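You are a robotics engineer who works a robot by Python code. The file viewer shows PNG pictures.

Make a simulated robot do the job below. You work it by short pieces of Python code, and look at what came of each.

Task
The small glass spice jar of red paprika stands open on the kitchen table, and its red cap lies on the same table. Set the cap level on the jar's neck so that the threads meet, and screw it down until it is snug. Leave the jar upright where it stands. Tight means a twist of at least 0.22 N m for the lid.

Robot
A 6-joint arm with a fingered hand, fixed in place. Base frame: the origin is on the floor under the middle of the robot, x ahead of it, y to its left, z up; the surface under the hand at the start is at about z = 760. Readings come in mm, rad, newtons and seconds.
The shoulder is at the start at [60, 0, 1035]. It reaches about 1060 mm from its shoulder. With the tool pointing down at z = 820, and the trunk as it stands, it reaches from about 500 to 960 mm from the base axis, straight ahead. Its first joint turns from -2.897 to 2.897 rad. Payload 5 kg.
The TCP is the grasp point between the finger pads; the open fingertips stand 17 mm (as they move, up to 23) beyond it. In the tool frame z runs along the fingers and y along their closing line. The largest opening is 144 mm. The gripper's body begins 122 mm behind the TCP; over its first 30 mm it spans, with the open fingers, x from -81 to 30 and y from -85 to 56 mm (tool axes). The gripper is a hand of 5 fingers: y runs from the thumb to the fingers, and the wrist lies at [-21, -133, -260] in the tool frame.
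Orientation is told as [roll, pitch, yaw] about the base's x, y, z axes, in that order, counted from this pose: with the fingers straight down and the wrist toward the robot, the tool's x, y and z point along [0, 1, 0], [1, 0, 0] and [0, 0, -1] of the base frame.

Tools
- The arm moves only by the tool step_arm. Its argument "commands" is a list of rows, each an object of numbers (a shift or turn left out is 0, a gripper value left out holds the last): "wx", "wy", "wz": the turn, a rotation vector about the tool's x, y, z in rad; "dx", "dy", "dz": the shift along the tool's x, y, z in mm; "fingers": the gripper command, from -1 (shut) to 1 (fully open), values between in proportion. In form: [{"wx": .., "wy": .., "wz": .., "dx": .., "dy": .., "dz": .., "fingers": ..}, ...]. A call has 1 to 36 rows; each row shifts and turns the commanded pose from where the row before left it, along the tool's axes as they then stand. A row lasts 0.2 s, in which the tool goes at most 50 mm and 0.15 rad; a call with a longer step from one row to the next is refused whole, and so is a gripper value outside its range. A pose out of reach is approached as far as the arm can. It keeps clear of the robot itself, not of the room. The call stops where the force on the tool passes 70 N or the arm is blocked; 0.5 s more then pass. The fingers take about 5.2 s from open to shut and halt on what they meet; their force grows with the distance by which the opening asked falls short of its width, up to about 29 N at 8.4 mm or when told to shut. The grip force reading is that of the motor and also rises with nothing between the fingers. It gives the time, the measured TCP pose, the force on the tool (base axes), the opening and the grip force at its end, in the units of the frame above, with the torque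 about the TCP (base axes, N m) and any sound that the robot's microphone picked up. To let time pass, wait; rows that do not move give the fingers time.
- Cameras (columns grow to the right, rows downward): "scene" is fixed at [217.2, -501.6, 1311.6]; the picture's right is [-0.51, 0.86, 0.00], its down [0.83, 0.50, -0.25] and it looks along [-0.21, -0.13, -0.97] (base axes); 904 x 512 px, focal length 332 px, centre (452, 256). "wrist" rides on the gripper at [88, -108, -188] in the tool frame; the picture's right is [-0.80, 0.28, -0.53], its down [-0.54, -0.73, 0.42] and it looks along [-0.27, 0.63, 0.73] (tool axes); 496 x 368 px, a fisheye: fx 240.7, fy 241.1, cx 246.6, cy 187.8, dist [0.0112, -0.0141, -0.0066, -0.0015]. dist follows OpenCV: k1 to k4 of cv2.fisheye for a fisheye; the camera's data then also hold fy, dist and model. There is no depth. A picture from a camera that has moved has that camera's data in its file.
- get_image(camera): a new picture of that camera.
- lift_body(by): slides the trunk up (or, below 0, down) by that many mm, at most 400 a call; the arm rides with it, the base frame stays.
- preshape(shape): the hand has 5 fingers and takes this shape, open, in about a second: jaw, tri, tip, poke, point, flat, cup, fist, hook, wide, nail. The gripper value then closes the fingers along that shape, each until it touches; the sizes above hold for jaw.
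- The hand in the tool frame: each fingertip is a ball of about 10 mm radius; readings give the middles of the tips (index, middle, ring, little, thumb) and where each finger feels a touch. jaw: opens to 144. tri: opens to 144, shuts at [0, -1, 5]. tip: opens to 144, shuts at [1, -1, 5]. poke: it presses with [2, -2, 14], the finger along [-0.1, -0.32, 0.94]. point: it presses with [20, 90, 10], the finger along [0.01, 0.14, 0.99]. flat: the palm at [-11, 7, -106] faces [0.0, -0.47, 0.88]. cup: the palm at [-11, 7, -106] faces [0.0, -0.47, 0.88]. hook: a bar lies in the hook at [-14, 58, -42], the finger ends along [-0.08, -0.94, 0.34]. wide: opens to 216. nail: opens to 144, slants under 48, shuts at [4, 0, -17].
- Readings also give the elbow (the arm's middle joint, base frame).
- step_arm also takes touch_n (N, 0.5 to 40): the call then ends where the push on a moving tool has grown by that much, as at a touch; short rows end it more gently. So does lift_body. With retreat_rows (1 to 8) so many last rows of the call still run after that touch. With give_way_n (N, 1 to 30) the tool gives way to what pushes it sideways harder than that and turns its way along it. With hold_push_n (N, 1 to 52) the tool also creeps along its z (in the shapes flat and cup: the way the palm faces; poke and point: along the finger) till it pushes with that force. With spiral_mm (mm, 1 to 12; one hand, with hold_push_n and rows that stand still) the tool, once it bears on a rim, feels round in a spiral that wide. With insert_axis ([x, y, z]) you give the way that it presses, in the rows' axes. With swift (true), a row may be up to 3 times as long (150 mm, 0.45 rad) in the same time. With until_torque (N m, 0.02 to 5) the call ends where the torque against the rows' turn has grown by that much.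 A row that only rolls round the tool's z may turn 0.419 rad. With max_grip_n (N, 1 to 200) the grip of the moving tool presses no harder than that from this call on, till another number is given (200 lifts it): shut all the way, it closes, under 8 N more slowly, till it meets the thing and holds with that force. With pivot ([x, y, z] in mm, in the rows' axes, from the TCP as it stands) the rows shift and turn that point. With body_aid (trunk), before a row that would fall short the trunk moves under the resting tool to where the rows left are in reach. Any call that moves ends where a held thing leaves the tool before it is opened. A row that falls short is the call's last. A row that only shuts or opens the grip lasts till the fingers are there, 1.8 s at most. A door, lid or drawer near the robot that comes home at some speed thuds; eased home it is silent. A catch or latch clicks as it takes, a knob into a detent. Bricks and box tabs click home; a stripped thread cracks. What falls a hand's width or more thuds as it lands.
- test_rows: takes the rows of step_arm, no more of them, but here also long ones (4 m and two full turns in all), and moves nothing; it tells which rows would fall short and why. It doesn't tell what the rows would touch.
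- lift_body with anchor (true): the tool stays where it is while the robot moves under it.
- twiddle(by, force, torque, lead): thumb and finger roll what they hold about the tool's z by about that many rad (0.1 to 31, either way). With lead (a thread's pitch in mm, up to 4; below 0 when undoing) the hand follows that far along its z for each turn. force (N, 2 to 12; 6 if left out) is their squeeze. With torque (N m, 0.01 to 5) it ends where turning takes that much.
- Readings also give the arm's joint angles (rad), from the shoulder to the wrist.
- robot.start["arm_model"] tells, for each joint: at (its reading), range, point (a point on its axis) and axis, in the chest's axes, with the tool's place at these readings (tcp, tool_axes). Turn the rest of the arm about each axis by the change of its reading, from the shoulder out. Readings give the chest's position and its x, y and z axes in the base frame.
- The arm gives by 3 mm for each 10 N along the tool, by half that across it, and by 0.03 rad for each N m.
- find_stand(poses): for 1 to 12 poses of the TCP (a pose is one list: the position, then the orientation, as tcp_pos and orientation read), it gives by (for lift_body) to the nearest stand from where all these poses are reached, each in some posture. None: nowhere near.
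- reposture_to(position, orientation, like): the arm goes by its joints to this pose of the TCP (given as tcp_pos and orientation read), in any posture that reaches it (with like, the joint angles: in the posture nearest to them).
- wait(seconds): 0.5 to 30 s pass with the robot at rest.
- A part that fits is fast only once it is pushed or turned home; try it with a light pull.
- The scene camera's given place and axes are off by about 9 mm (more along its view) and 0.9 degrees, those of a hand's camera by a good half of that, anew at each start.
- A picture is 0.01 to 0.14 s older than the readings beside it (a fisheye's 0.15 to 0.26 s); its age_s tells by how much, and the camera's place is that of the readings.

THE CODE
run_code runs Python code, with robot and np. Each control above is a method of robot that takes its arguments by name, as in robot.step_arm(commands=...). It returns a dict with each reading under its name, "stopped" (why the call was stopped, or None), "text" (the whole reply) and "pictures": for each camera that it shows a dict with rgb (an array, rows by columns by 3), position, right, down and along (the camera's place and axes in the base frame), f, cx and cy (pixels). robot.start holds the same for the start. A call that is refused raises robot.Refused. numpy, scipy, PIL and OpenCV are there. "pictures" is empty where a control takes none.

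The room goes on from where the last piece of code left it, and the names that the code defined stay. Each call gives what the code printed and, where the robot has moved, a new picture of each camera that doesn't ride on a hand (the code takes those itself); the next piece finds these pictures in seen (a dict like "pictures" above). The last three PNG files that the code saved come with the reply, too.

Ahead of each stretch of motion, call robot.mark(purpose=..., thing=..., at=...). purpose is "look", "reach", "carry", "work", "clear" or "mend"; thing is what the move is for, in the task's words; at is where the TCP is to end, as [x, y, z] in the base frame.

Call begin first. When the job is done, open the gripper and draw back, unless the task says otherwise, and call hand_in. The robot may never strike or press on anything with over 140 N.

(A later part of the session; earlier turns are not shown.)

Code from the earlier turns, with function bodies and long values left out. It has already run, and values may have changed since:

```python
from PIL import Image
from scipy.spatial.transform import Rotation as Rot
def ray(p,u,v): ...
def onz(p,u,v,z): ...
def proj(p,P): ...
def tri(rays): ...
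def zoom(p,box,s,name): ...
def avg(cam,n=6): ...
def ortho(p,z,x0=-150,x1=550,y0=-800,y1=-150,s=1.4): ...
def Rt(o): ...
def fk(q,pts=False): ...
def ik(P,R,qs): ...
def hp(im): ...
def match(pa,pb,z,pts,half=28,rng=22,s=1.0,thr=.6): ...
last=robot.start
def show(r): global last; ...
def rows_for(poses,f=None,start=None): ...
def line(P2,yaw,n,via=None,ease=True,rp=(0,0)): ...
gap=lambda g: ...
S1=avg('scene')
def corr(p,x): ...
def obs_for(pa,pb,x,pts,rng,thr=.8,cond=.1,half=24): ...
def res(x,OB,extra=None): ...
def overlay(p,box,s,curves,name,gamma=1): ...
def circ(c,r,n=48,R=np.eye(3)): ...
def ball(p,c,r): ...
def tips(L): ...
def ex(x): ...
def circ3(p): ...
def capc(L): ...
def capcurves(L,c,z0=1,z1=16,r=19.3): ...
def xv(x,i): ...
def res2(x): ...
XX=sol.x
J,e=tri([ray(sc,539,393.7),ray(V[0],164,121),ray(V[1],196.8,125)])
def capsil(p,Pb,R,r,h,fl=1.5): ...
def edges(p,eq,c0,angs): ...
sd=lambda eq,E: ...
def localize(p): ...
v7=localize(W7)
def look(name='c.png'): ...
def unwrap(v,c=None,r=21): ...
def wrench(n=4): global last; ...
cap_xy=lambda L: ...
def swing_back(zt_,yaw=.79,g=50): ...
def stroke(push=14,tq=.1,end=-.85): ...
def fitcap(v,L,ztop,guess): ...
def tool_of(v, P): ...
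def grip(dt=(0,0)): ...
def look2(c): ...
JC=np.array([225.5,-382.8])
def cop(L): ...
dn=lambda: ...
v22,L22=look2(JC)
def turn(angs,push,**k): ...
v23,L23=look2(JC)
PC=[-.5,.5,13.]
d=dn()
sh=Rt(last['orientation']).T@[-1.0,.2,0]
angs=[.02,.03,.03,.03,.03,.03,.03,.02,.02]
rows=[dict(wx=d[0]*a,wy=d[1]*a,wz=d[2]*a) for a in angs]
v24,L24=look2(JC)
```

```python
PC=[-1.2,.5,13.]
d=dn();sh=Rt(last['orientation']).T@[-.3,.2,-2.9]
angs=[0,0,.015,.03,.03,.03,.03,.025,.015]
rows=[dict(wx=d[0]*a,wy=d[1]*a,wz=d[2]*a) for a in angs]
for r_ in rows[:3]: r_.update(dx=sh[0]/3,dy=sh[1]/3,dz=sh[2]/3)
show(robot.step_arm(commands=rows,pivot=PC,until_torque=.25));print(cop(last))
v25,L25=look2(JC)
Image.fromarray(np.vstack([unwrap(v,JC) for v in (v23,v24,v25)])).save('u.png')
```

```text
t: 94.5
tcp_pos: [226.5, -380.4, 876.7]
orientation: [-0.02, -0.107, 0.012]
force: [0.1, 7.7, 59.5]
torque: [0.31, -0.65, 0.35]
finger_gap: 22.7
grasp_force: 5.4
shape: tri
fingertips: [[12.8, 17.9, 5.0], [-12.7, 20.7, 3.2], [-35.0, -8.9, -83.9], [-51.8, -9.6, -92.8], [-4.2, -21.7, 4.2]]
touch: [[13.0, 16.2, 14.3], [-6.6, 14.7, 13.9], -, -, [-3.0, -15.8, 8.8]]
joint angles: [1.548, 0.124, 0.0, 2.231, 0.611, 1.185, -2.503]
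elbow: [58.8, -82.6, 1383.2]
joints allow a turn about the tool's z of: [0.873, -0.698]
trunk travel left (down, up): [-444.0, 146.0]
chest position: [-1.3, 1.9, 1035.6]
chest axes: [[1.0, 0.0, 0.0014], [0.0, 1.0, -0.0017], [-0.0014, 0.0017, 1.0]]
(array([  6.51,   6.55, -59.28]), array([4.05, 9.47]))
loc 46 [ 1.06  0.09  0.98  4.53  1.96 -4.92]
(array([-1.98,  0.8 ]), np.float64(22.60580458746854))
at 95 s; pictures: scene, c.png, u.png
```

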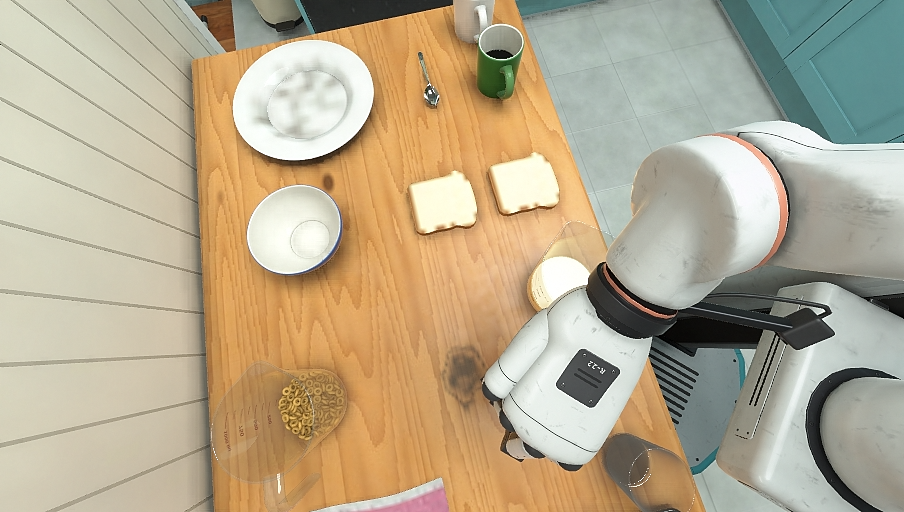

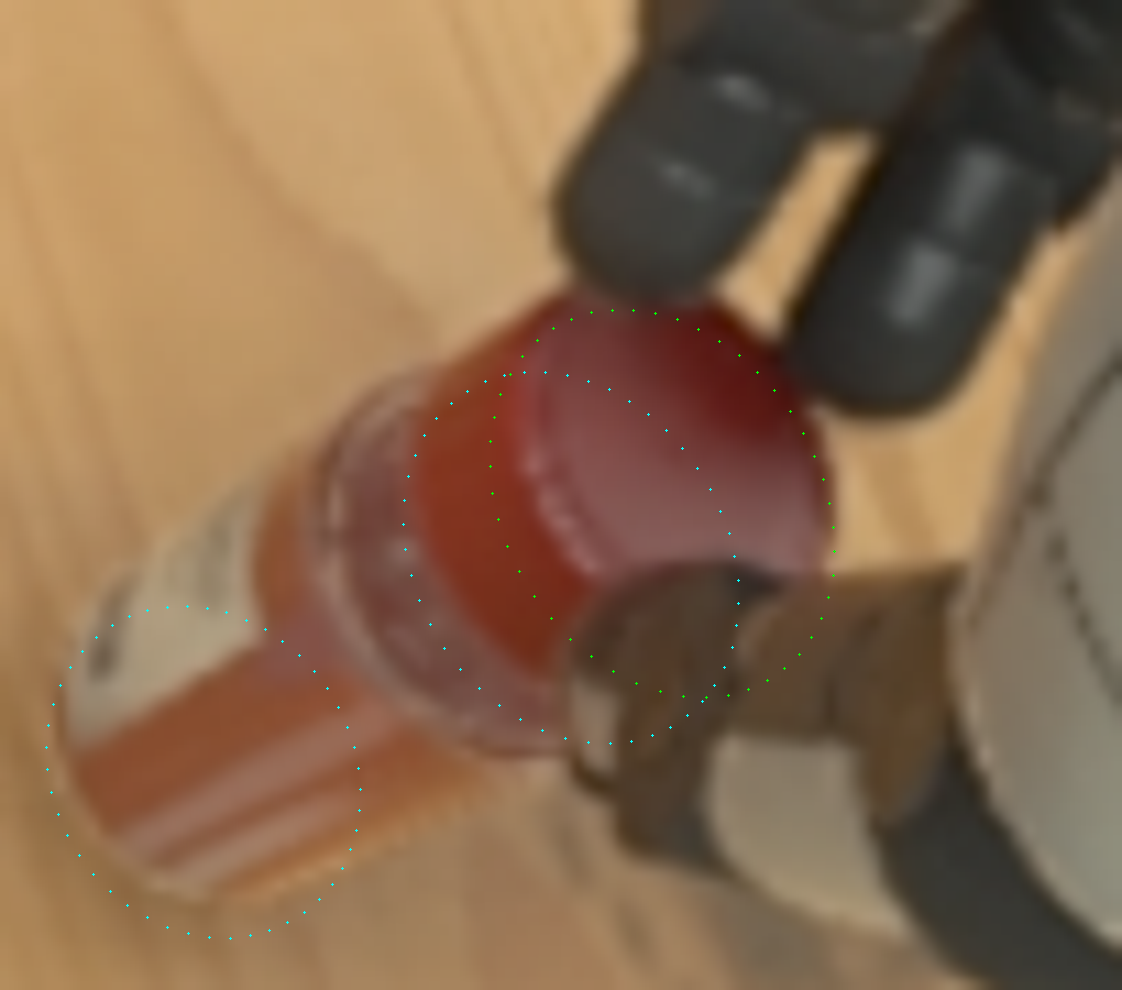

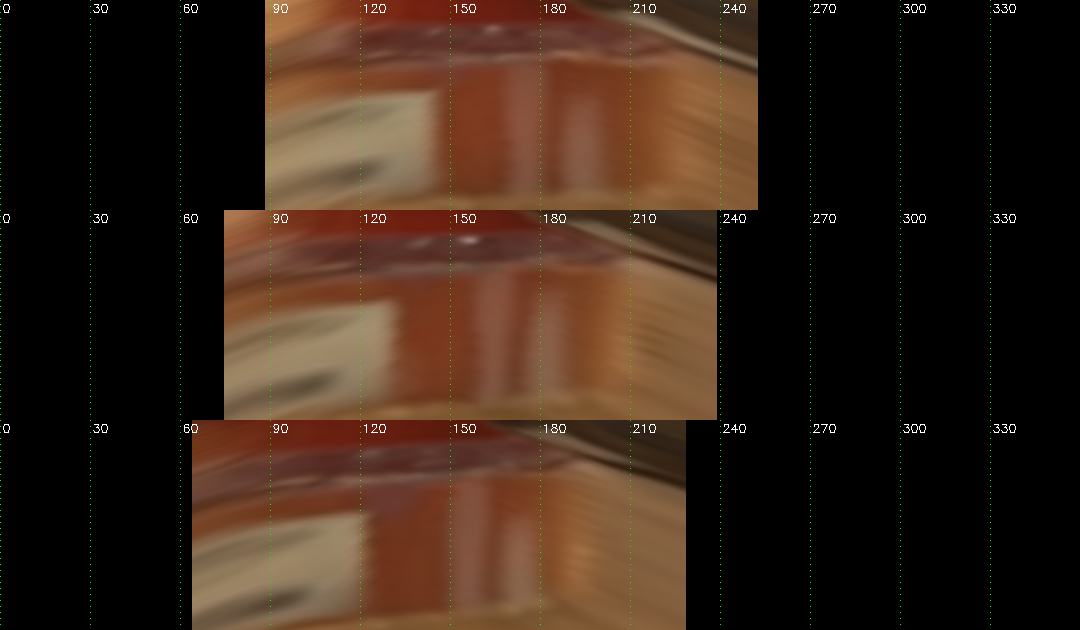

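```python
robot.mark(purpose='mend',thing='spice jar',at=[226,-381,877])
turn([0,.02,.04,.06,.09,.1,.1,.1,.1,.1,.05],13,until_torque=.55)
v26,L26=look2(JC)
Image.fromarray(np.vstack([unwrap(v7),unwrap(v26,JC+[0,1.5])])).save('u.png')
```

```text
t: 97.3
tcp_pos: [230.5, -382.7, 877.2]
orientation: [-0.036, -0.094, -0.752]
force: [2.7, 1.1, 10.8]
torque: [-0.04, -0.31, 0.01]
finger_gap: 15.8
grasp_force: 14.1
shape: tri
fingertips: [[13.0, 21.5, 6.1], [-12.7, 12.9, 1.8], [-35.0, -6.6, -92.0], [-51.5, -7.2, -99.1], [-0.3, -11.3, 2.3]]
touch: [[10.9, 22.3, 16.2], -, -, -, [-1.0, -13.3, 14.1]]
joint angles: [1.407, -0.19, 0.0, 2.557, 1.141, 0.485, -1.892]
elbow: [56.6, 26.9, 1392.1]
joints allow a turn about the tool's z of: [0.0, -1.571]
trunk travel left (down, up): [-444.0, 146.0]
chest position: [0.4, -0.5, 1035.1]
chest axes: [[1.0, 0.0, 0.0002], [0.0, 1.0, -0.0001], [-0.0002, 0.0001, 1.0]]
(array([  2.26,   2.23, -10.73]), array([13.87, 20.5 ]))
loc 44 [ 0.64  0.5   1.12 -0.11  1.26 -6.02]
(array([3.86, 6.11]), np.float64(17.899559304867147))
at 97 s; pictures: scene, c.png, u.png
```

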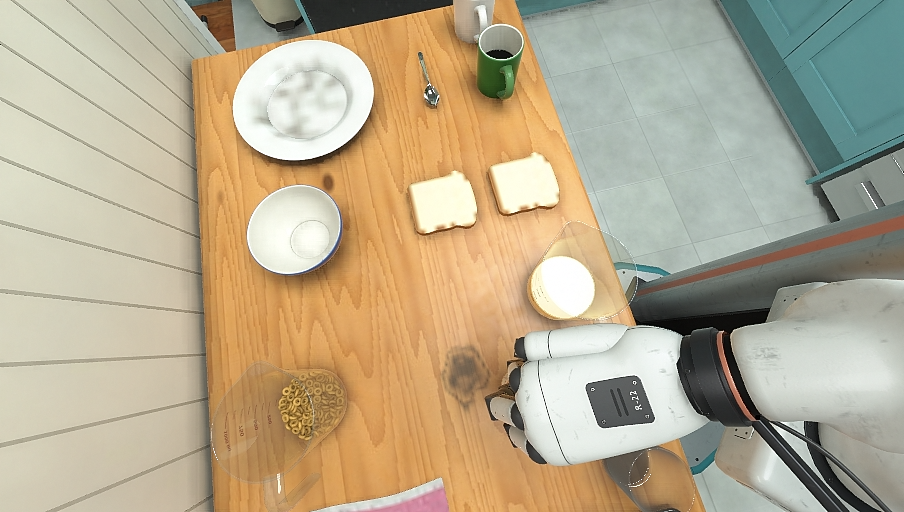

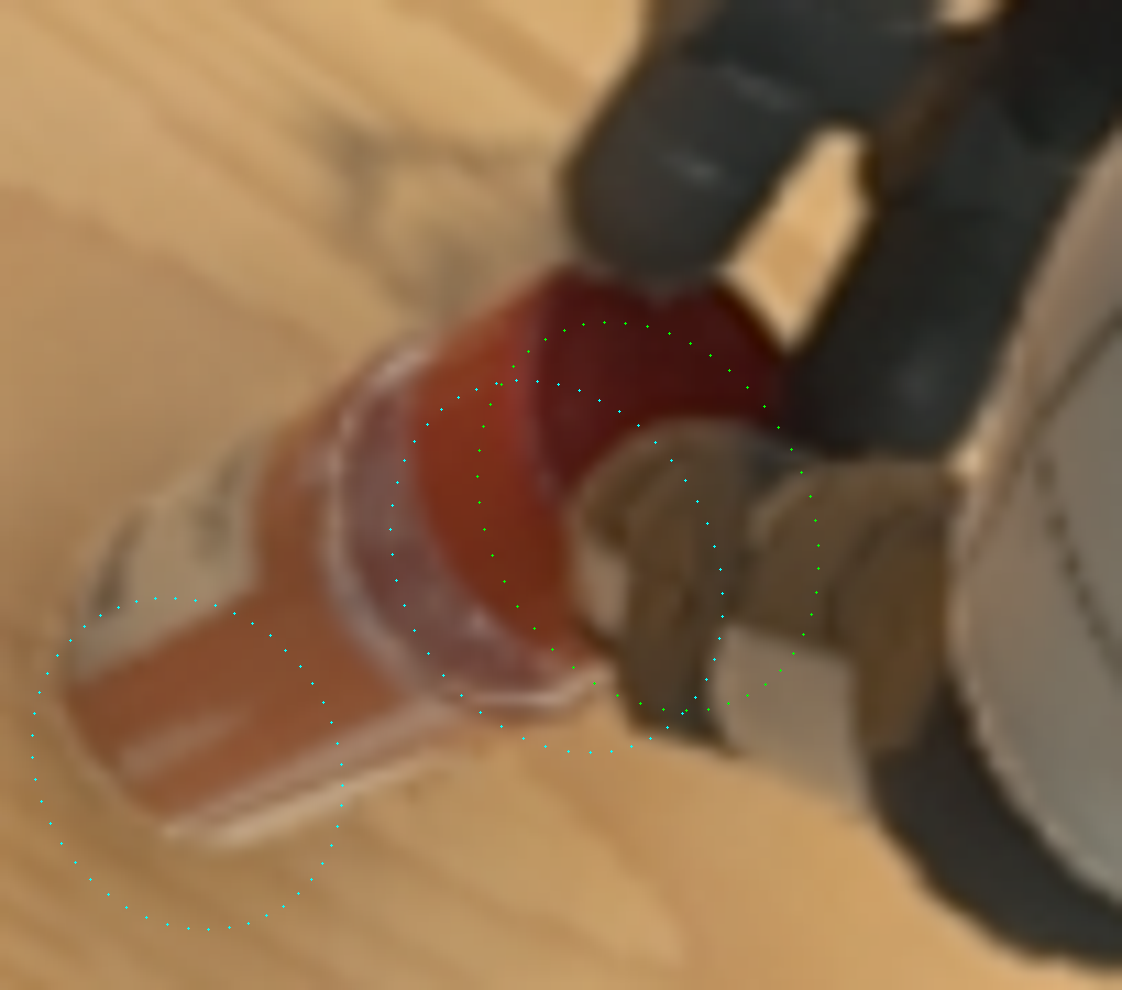

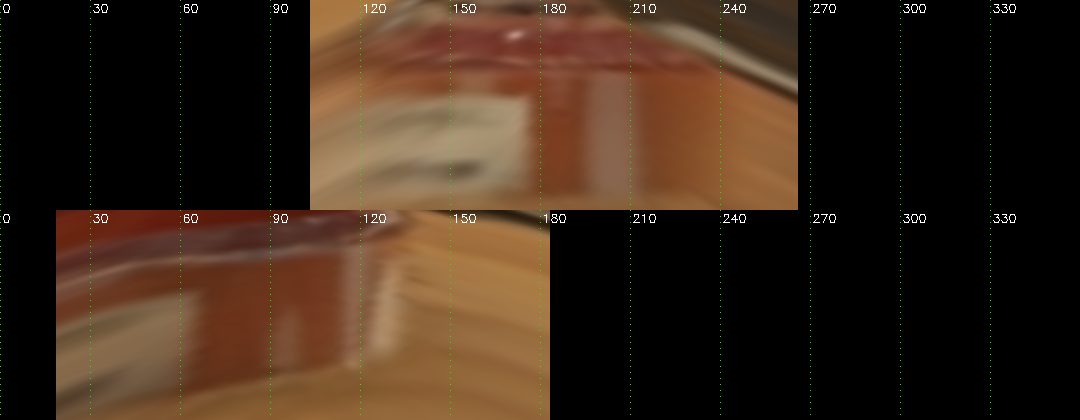

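```python
robot.mark(purpose='mend',thing='spice jar',at=[236,-383,862])
P=np.array(last['tcp_pos']);R=Rt(last['orientation']);w=Rot.from_matrix(R.T@Rt([0,0,-.80])).as_rotvec()
poses=[(P+[0,0,h],R@Rot.from_rotvec(w*a).as_matrix()) for h,a in ((4,0),(10,0),(14,.3),(15,.7),(15,1))]
rows=rows_for(poses,gap(58))+[dict(fingers=gap(58))]
show(robot.step_arm(commands=rows,max_grip_n=12))
v27,L27=look2(JC)
```

```text
t: 99.2
tcp_pos: [228.5, -380.5, 887.8]
orientation: [-0.006, 0.01, -0.801]
force: [1.0, 0.7, -0.1]
torque: [-0.03, 0.03, 0.02]
finger_gap: 58.9
grasp_force: 0.1
shape: tri
fingertips: [[12.0, 39.7, 6.5], [-12.3, 39.6, 5.5], [-35.6, -9.6, -78.5], [-52.1, -12.0, -86.9], [0.0, -41.5, 4.4]]
joint angles: [1.365, -0.187, 0.0, 2.477, 0.724, 0.496, -1.405]
elbow: [49.4, 28.8, 1389.5]
joints allow a turn about the tool's z of: [0.0, -1.745]
trunk travel left (down, up): [-444.0, 146.0]
chest position: [0.4, -0.9, 1035.1]
chest axes: [[1.0, 0.0, 0.0002], [0.0, 1.0, 0.0003], [-0.0002, -0.0003, 1.0]]
loc 48 [ 0.82  0.51  1.01 -1.75  3.12 -3.33]
(array([ 0.01, -0.02]), np.float64(41.48474622254244))
at 99 s; pictures: scene, c.png
```

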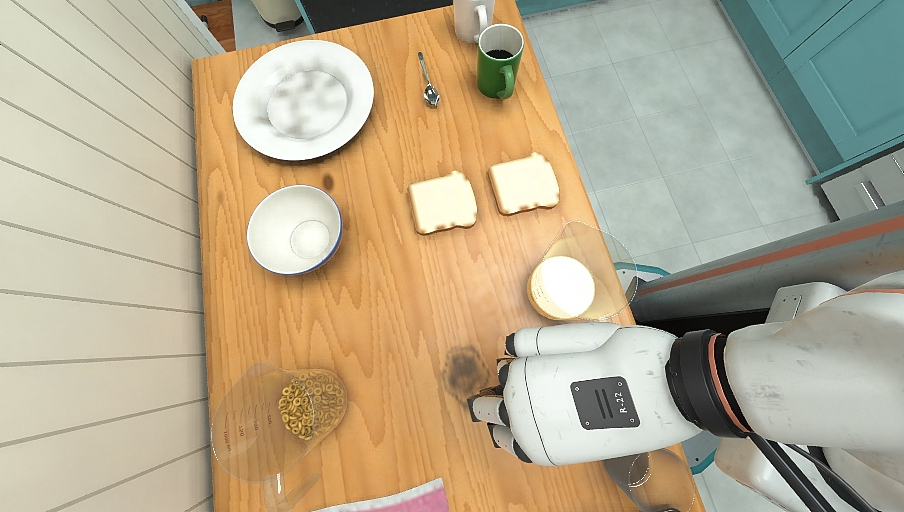

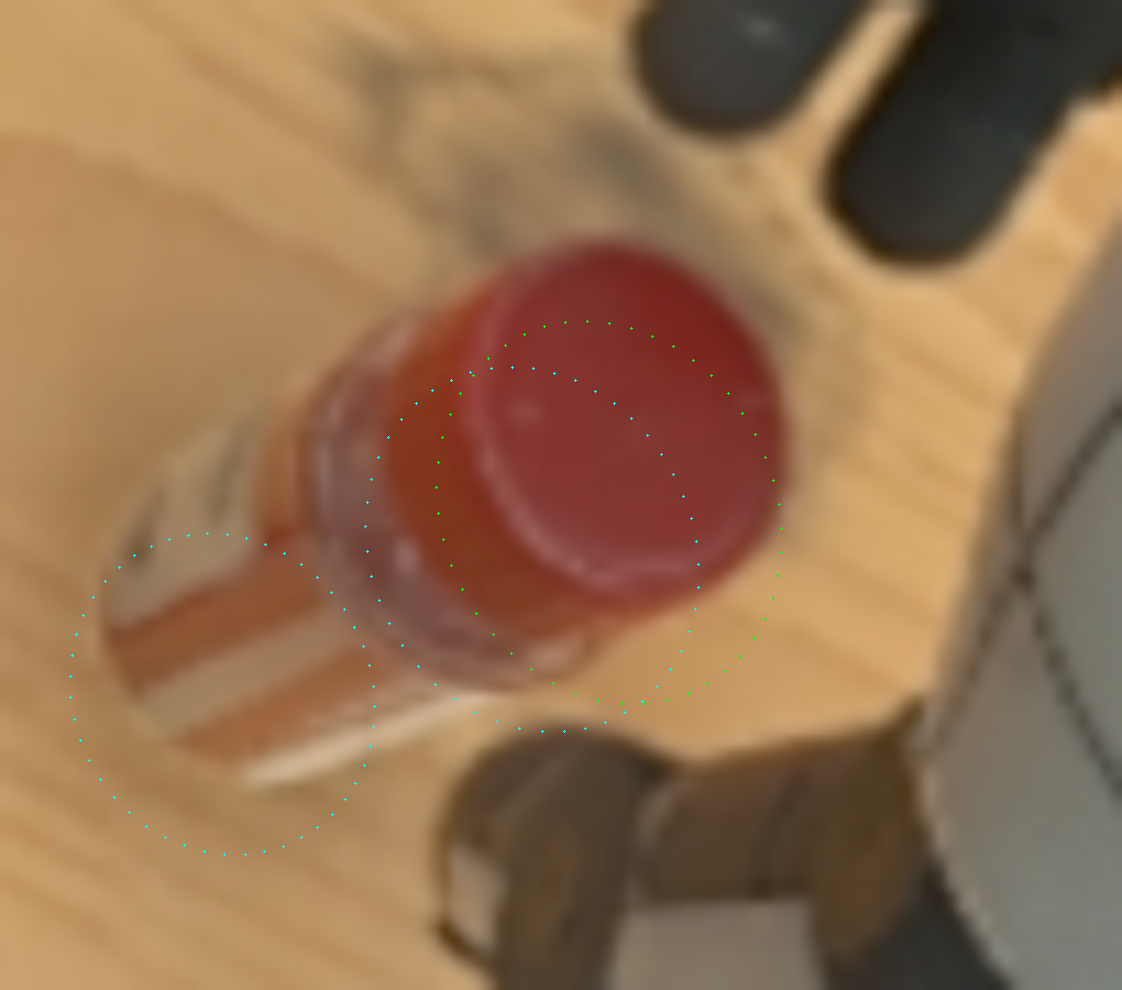

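```python
c,e=fitcap(v27,L27,862.5,(178+630/11-.5,195+425/11-.5));t=tool_of(v27,np.r_[c,862.5]);print(c,e,t)
Image.fromarray(np.vstack([unwrap(v7),unwrap(v27,c)])).save('u.png')
Pc=np.array(last['tcp_pos'])+Rt(last['orientation'])@t
T=Pc-Rt([0,0,-.8])@[-2.5,-2.8,0];T[2]=861;print(T)
assert np.linalg.norm(T[:2]-np.array(last['tcp_pos'][:2]))<16
show(robot.step_arm(commands=rows_for(line(T,-.80,6,via=[T[0],T[1],886]))))
v28,L28=look2(c)
c,e=fitcap(v28,L28,862.5,proj(v28,np.r_[c,862.5])[0]);t=tool_of(v28,np.r_[c,862.5]);print(c,e,t)
```

```text
[ 233.14 -388.59] 0.15522525594761305 [ 1.12  6.68 24.9 ]
[ 237.41 -384.71  861.  ]
t: 100.6
tcp_pos: [237.4, -385.2, 859.8]
orientation: [-0.007, 0.004, -0.798]
force: [-0.1, -0.2, -0.4]
torque: [0.06, -0.01, 0.02]
finger_gap: 58.9
grasp_force: 0.0
shape: tri
fingertips: [[12.0, 39.7, 6.5], [-12.3, 39.6, 5.5], [-35.6, -9.6, -78.5], [-52.1, -12.0, -86.9], [0.0, -41.5, 4.4]]
joint angles: [1.34, -0.108, 0.0, 2.491, 0.935, 0.415, -1.569]
elbow: [60.1, -0.8, 1391.6]
joints allow a turn about the tool's z of: [0.175, -1.745]
trunk travel left (down, up): [-444.0, 146.0]
chest position: [-0.3, -0.4, 1034.3]
chest axes: [[1.0, 0.0, 0.0001], [0.0, 1.0, 0.0005], [-0.0001, -0.0005, 1.0]]
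loc 29 [ 1.25 -0.86 -0.27  4.57  3.48  0.28]
(array([ 0.01, -0.02]), np.float64(41.48474622254244))
[ 233.44 -387.04] 0.29086113799979785 [-1.22 -4.6  -0.83]
at 101 s; pictures: scene, u.png, c.png
```

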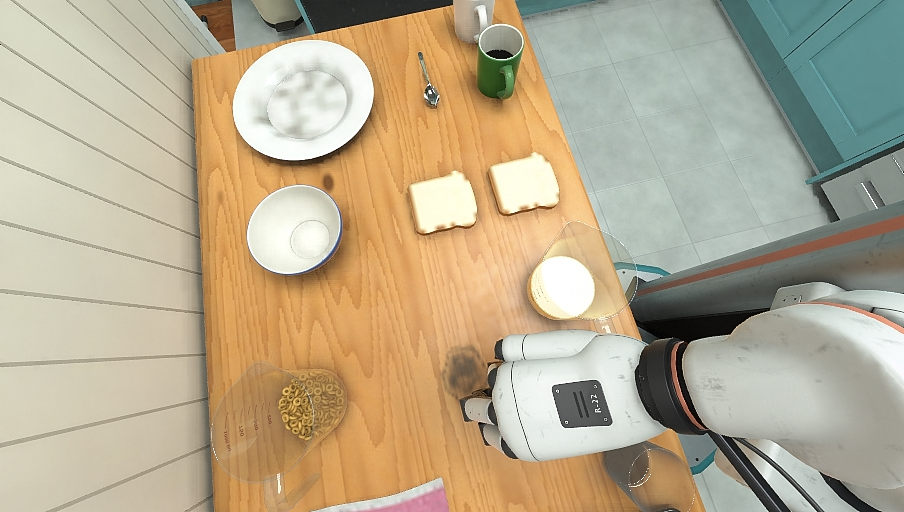

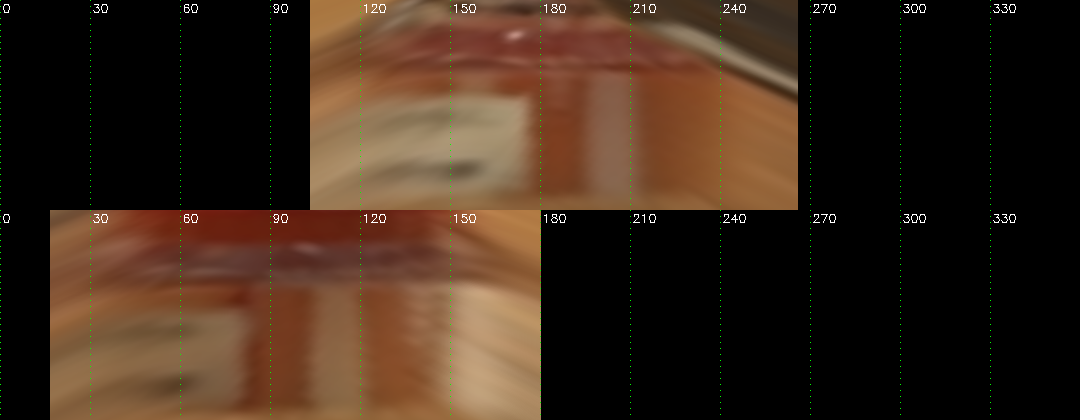

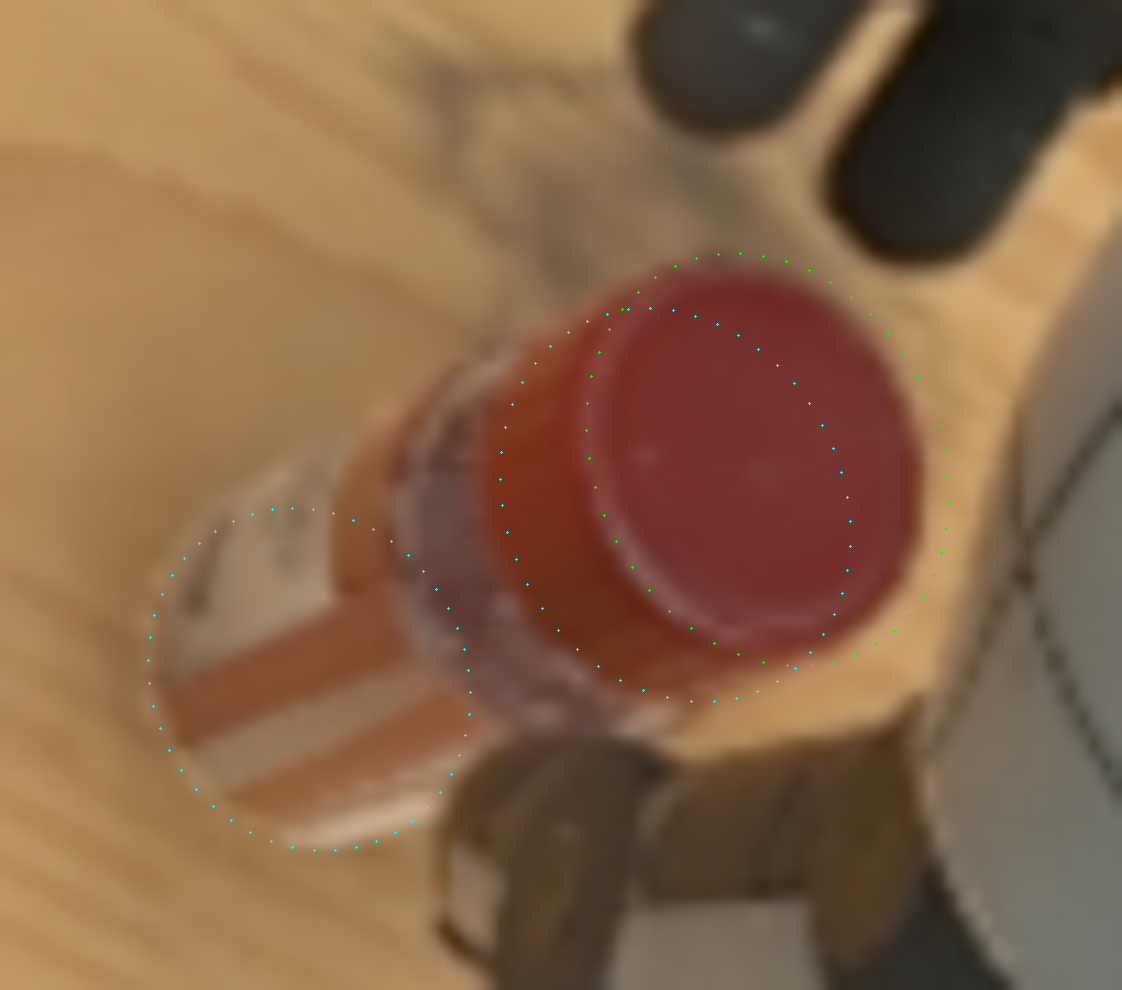

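```python
robot.mark(purpose='mend',thing='spice jar',at=[225,-371,860])
show(robot.step_arm(commands=[dict(fingers=-1)]+[dict(dz=0.)]*3,max_grip_n=14))
assert last['finger_gap']>22 and last['grasp_force']>8
cc_=np.r_[capc(last)[0],0];print(cc_)
P=np.array(last['tcp_pos']);R=Rt(last['orientation']);Pc=P+R@cc_
sh=np.r_[J[:2]-[233.3,-387.6],0];n=14;poses=[]
w=np.cumsum(np.r_[.2,.6,np.ones(n-4),.7,.3]);w/=w[-1]
for i,a in enumerate(w):
    Ri=Rot.from_rotvec([0,0,1.58*a]).as_matrix()@R
    poses.append((Pc+sh*a+[0,0,min(3.5,2.*(i+1))]-Ri@cc_,Ri))
show(robot.step_arm(commands=rows_for(poses)))
if last['stopped'] is None: show(robot.step_arm(commands=[dict(dz=1.)]*8,touch_n=2.))
v29,L29=look2(J[:2])
Image.fromarray(np.vstack([unwrap(v7),unwrap(v29)])).save('u.png')
```

```text
t: 103.3
tcp_pos: [237.3, -385.1, 860.2]
orientation: [-0.007, 0.004, -0.798]
force: [0.6, -0.5, -0.2]
mean force: [0.13, -0.13, 0.31]
torque: [0.04, 0.01, -0.01]
finger_gap: 29.6
grasp_force: 11.8
shape: tri
fingertips: [[12.6, 21.1, 6.3], [-12.7, 24.1, 4.9], [-35.1, -9.3, -90.1], [-51.7, -8.0, -99.3], [-0.5, -29.5, 4.6]]
touch: [[7.5, 13.4, 5.7], [-10.7, 17.5, 4.7], -, -, [-1.5, -20.8, 3.9]]
joint angles: [1.34, -0.11, 0.0, 2.491, 0.934, 0.415, -1.567]
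elbow: [58.5, 0.0, 1390.7]
joints allow a turn about the tool's z of: [0.175, -1.745]
trunk travel left (down, up): [-444.0, 146.0]
chest position: [-0.3, -0.3, 1034.3]
chest axes: [[1.0, 0.0, 0.0002], [0.0, 1.0, 0.0004], [-0.0002, -0.0004, 1.0]]
[-2.95 -1.87  0.  ]
t: 106.5
tcp_pos: [225.3, -370.4, 863.1]
orientation: [-0.018, 0.001, 0.78]
force: [0.1, -0.2, -0.5]
torque: [0.0, 0.0, -0.02]
finger_gap: 29.3
grasp_force: 14.4
shape: tri
fingertips: [[12.8, 19.8, 4.7], [-12.1, 23.4, 4.6], [-35.3, -5.5, -93.3], [-52.7, -7.4, -100.8], [1.0, -29.2, 4.1]]
touch: [[8.8, 13.4, 5.6], [-9.2, 16.8, 5.9], -, -, [0.2, -20.5, 4.3]]
joint angles: [1.398, 0.305, 0.0, 1.969, 0.089, 1.553, -2.906]
elbow: [85.0, -141.9, 1361.4]
joints allow a turn about the tool's z of: [1.571, -0.175]
trunk travel left (down, up): [-444.0, 146.0]
chest position: [-0.2, -0.8, 1034.3]
chest axes: [[1.0, 0.0, 0.0001], [0.0, 1.0, 0.0009], [-0.0001, -0.0009, 1.0]]
t: 108.3
tcp_pos: [225.6, -368.8, 861.0]
orientation: [-0.013, 0.001, 0.778]
force: [-0.8, 0.1, -0.9]
torque: [0.0, 0.04, 0.02]
finger_gap: 29.3
grasp_force: 14.2
shape: tri
fingertips: [[12.8, 19.8, 4.7], [-12.1, 23.4, 4.6], [-35.3, -5.5, -93.3], [-52.7, -7.4, -100.8], [1.0, -29.2, 4.1]]
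touch: [[8.3, 12.8, 6.4], [-9.8, 16.9, 5.4], -, -, [0.3, -21.0, 3.7]]
joint angles: [1.398, 0.314, 0.0, 1.97, 0.094, 1.545, -2.904]
elbow: [84.7, -144.8, 1358.8]
joints allow a turn about the tool's z of: [1.571, -0.175]
trunk travel left (down, up): [-444.0, 146.0]
chest position: [-0.2, -0.8, 1034.3]
chest axes: [[1.0, 0.0, 0.0001], [0.0, 1.0, 0.0009], [-0.0001, -0.0009, 1.0]]
stopped in row 6: the force on the tool changed by as much as was asked; the commanded pose now lies on the row's line, as far along as the tool got
loc 67 [-0.34  0.17  0.24  1.14  0.55 -2.42]
(array([-3.1 , -2.29]), np.float64(27.220323235141734))
at 108 s; pictures: scene, c.png, u.png
```

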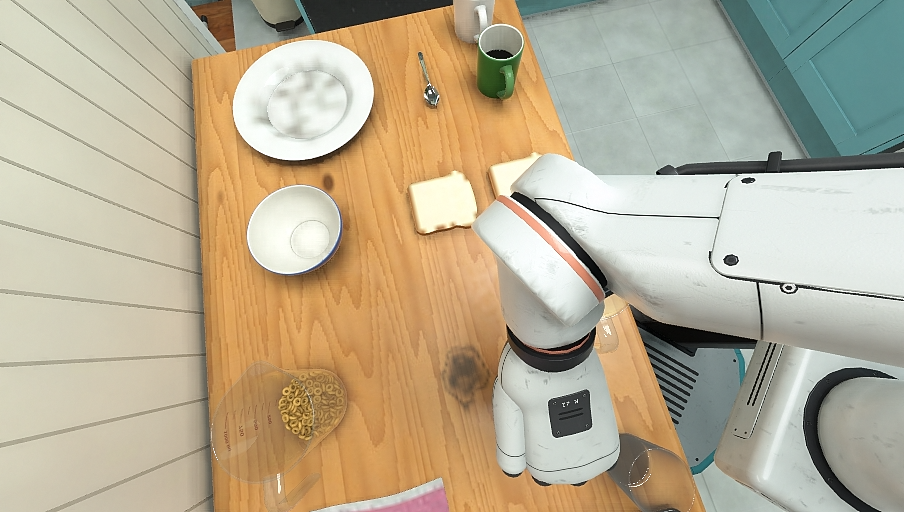

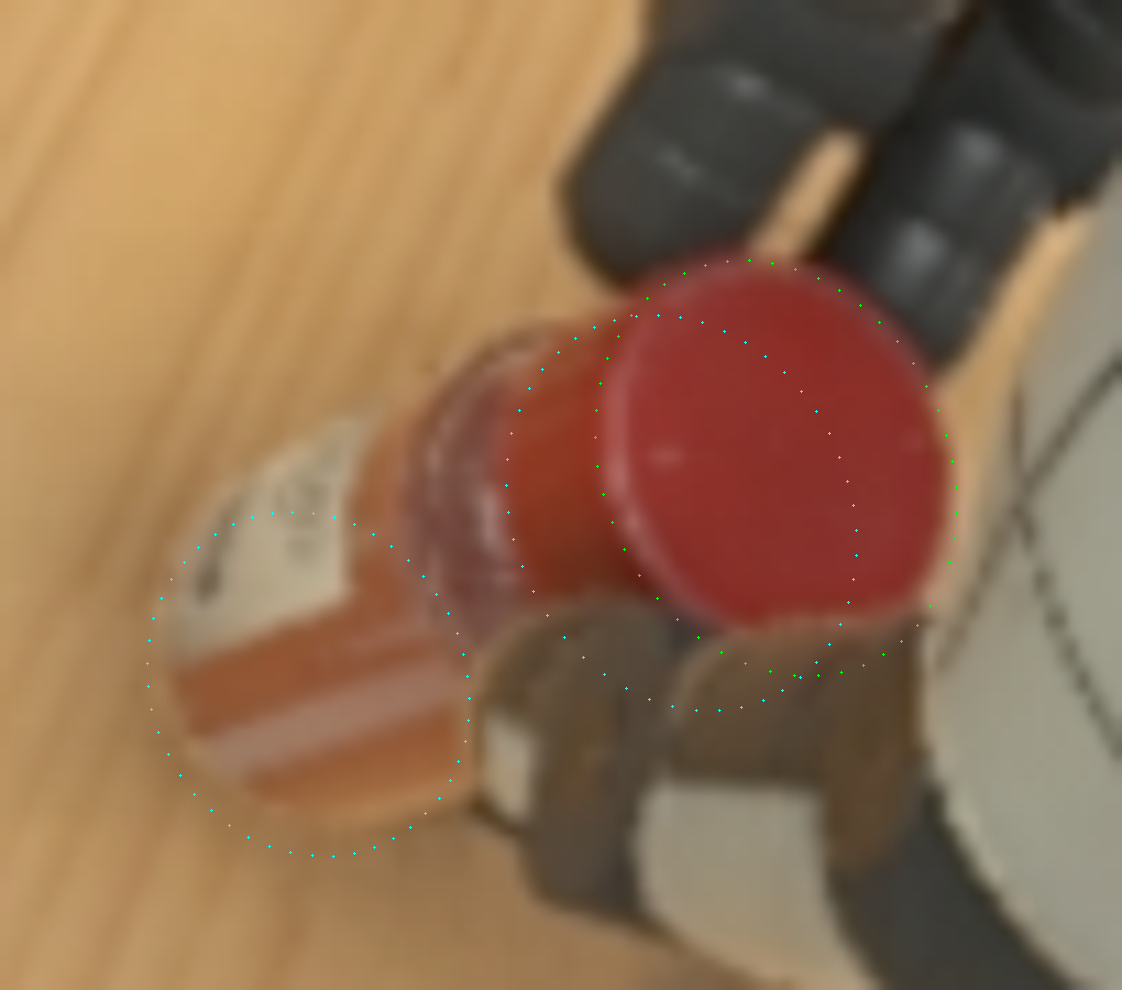

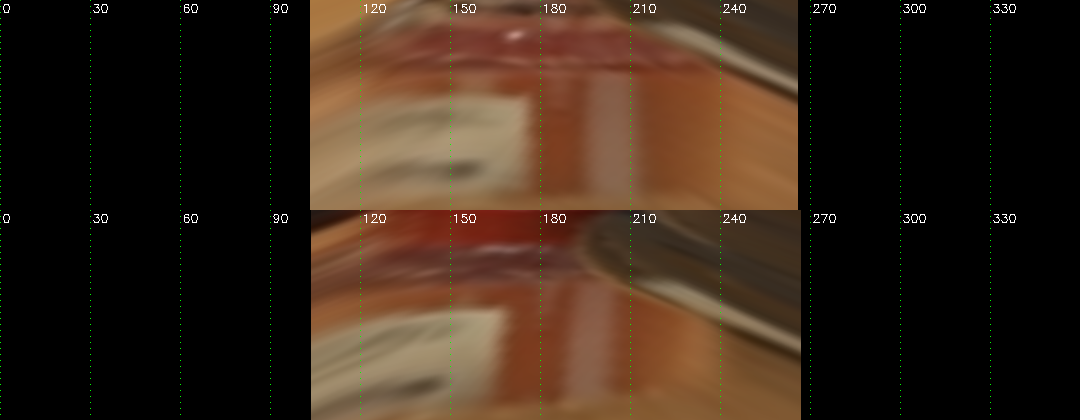

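```python
robot.mark(purpose='clear',thing='spice jar',at=[205,-490,985])
P=np.array(last['tcp_pos'])
rows=[dict(dz=.7),dict(fingers=gap(62))]+rows_for(line([205,-490,985],.65,11,via=[P[0],P[1],975]),1.)
show(robot.step_arm(commands=rows))
Sf=avg('scene');Wf=avg('wrist')
ims=[np.array(Image.fromarray(p['rgb']).crop((500,358,565,420)).resize((650,620),Image.BICUBIC)) for p in (S1,Sf)]
Image.fromarray(np.hstack(ims)).save('s.png')
u,v=proj(corr(Wf,XX[:13]),J-[0,0,45])[0].astype(int)
zoom(Wf,(u-45,v-40,u+45,v+40),10,'w.png')
```

```text
t: 112.3
tcp_pos: [203.5, -493.1, 980.6]
orientation: [0.009, -0.001, 0.655]
force: [-0.1, 0.5, -0.2]
torque: [-0.01, -0.01, -0.02]
finger_gap: 136.1
grasp_force: 0.1
shape: tri
fingertips: [[12.2, 75.6, 5.9], [-12.7, 81.7, 4.9], [-36.7, -9.4, -78.6], [-51.2, -11.5, -88.1], [0.5, -82.6, 3.4]]
joint angles: [1.482, 0.459, 0.0, 1.436, -0.127, 1.991, -2.864]
elbow: [75.0, -191.7, 1334.8]
joints allow a turn about the tool's z of: [1.745, 0.0]
trunk travel left (down, up): [-444.0, 146.0]
chest position: [-0.2, -0.6, 1035.9]
chest axes: [[1.0, 0.0, 0.0002], [0.0, 1.0, 0.0012], [-0.0002, -0.0012, 1.0]]
at 115 s; pictures: scene, s.png, w.png
```

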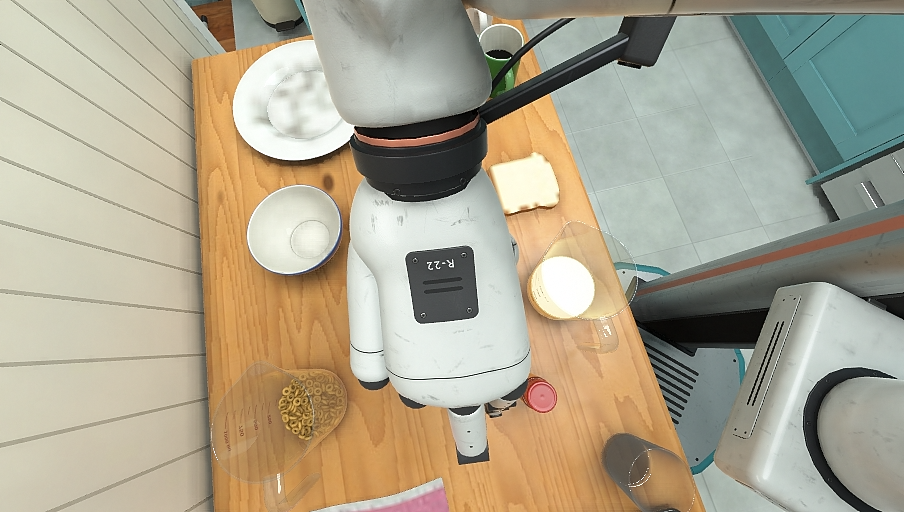

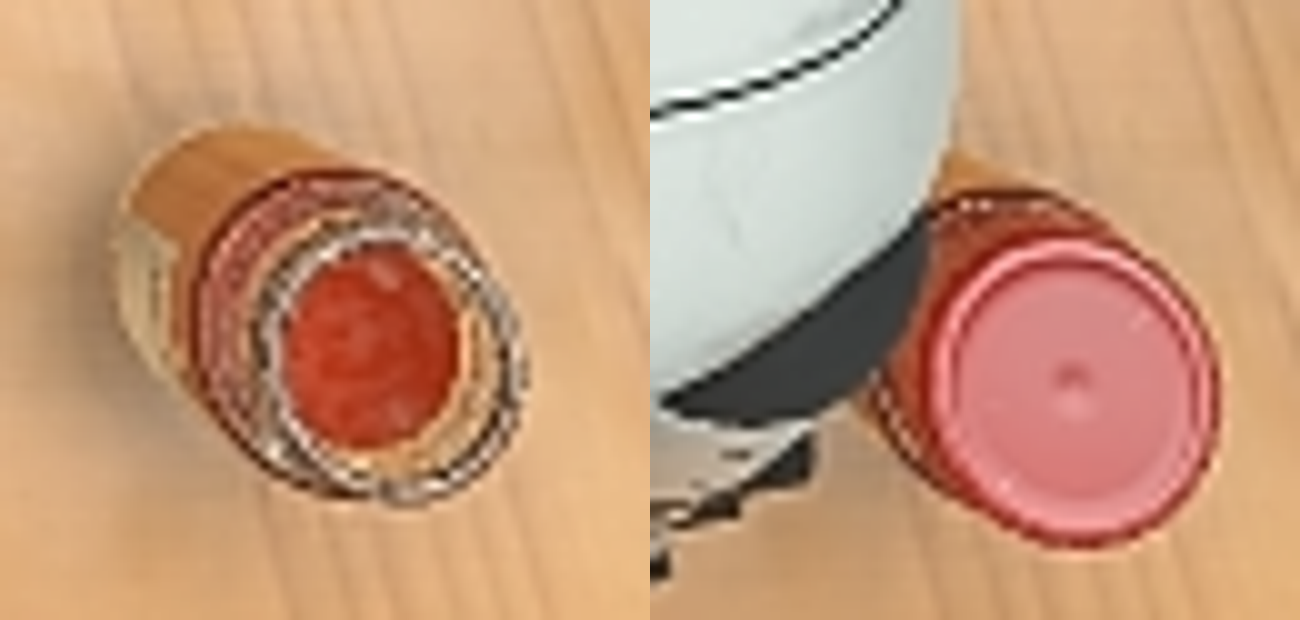

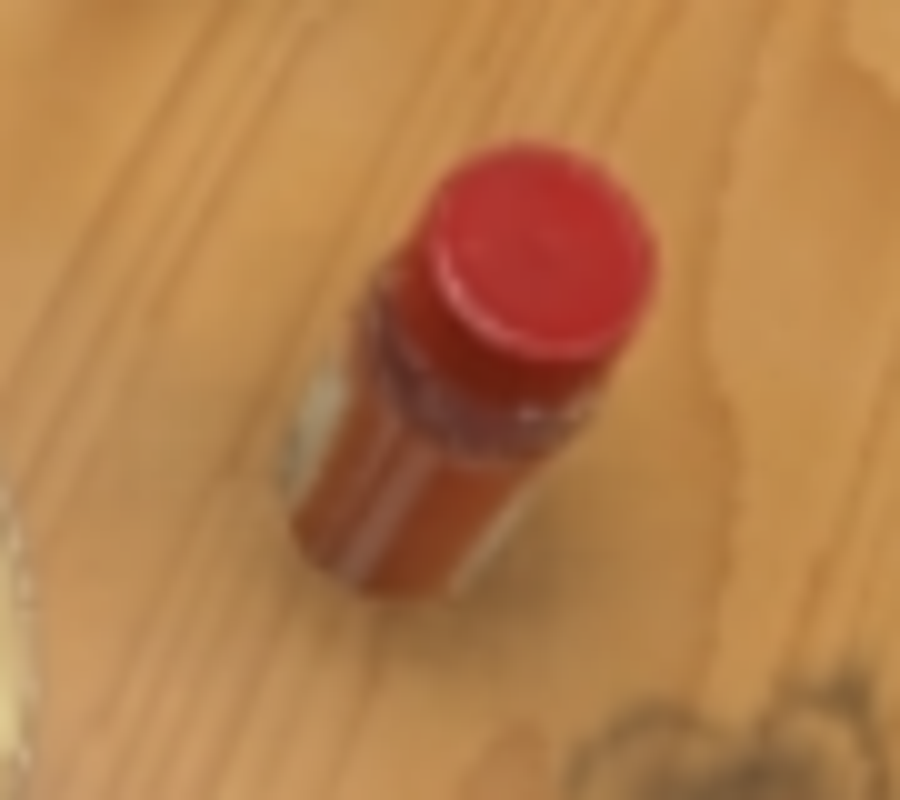

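Request:
hand_in()

```text
Handed in.
```

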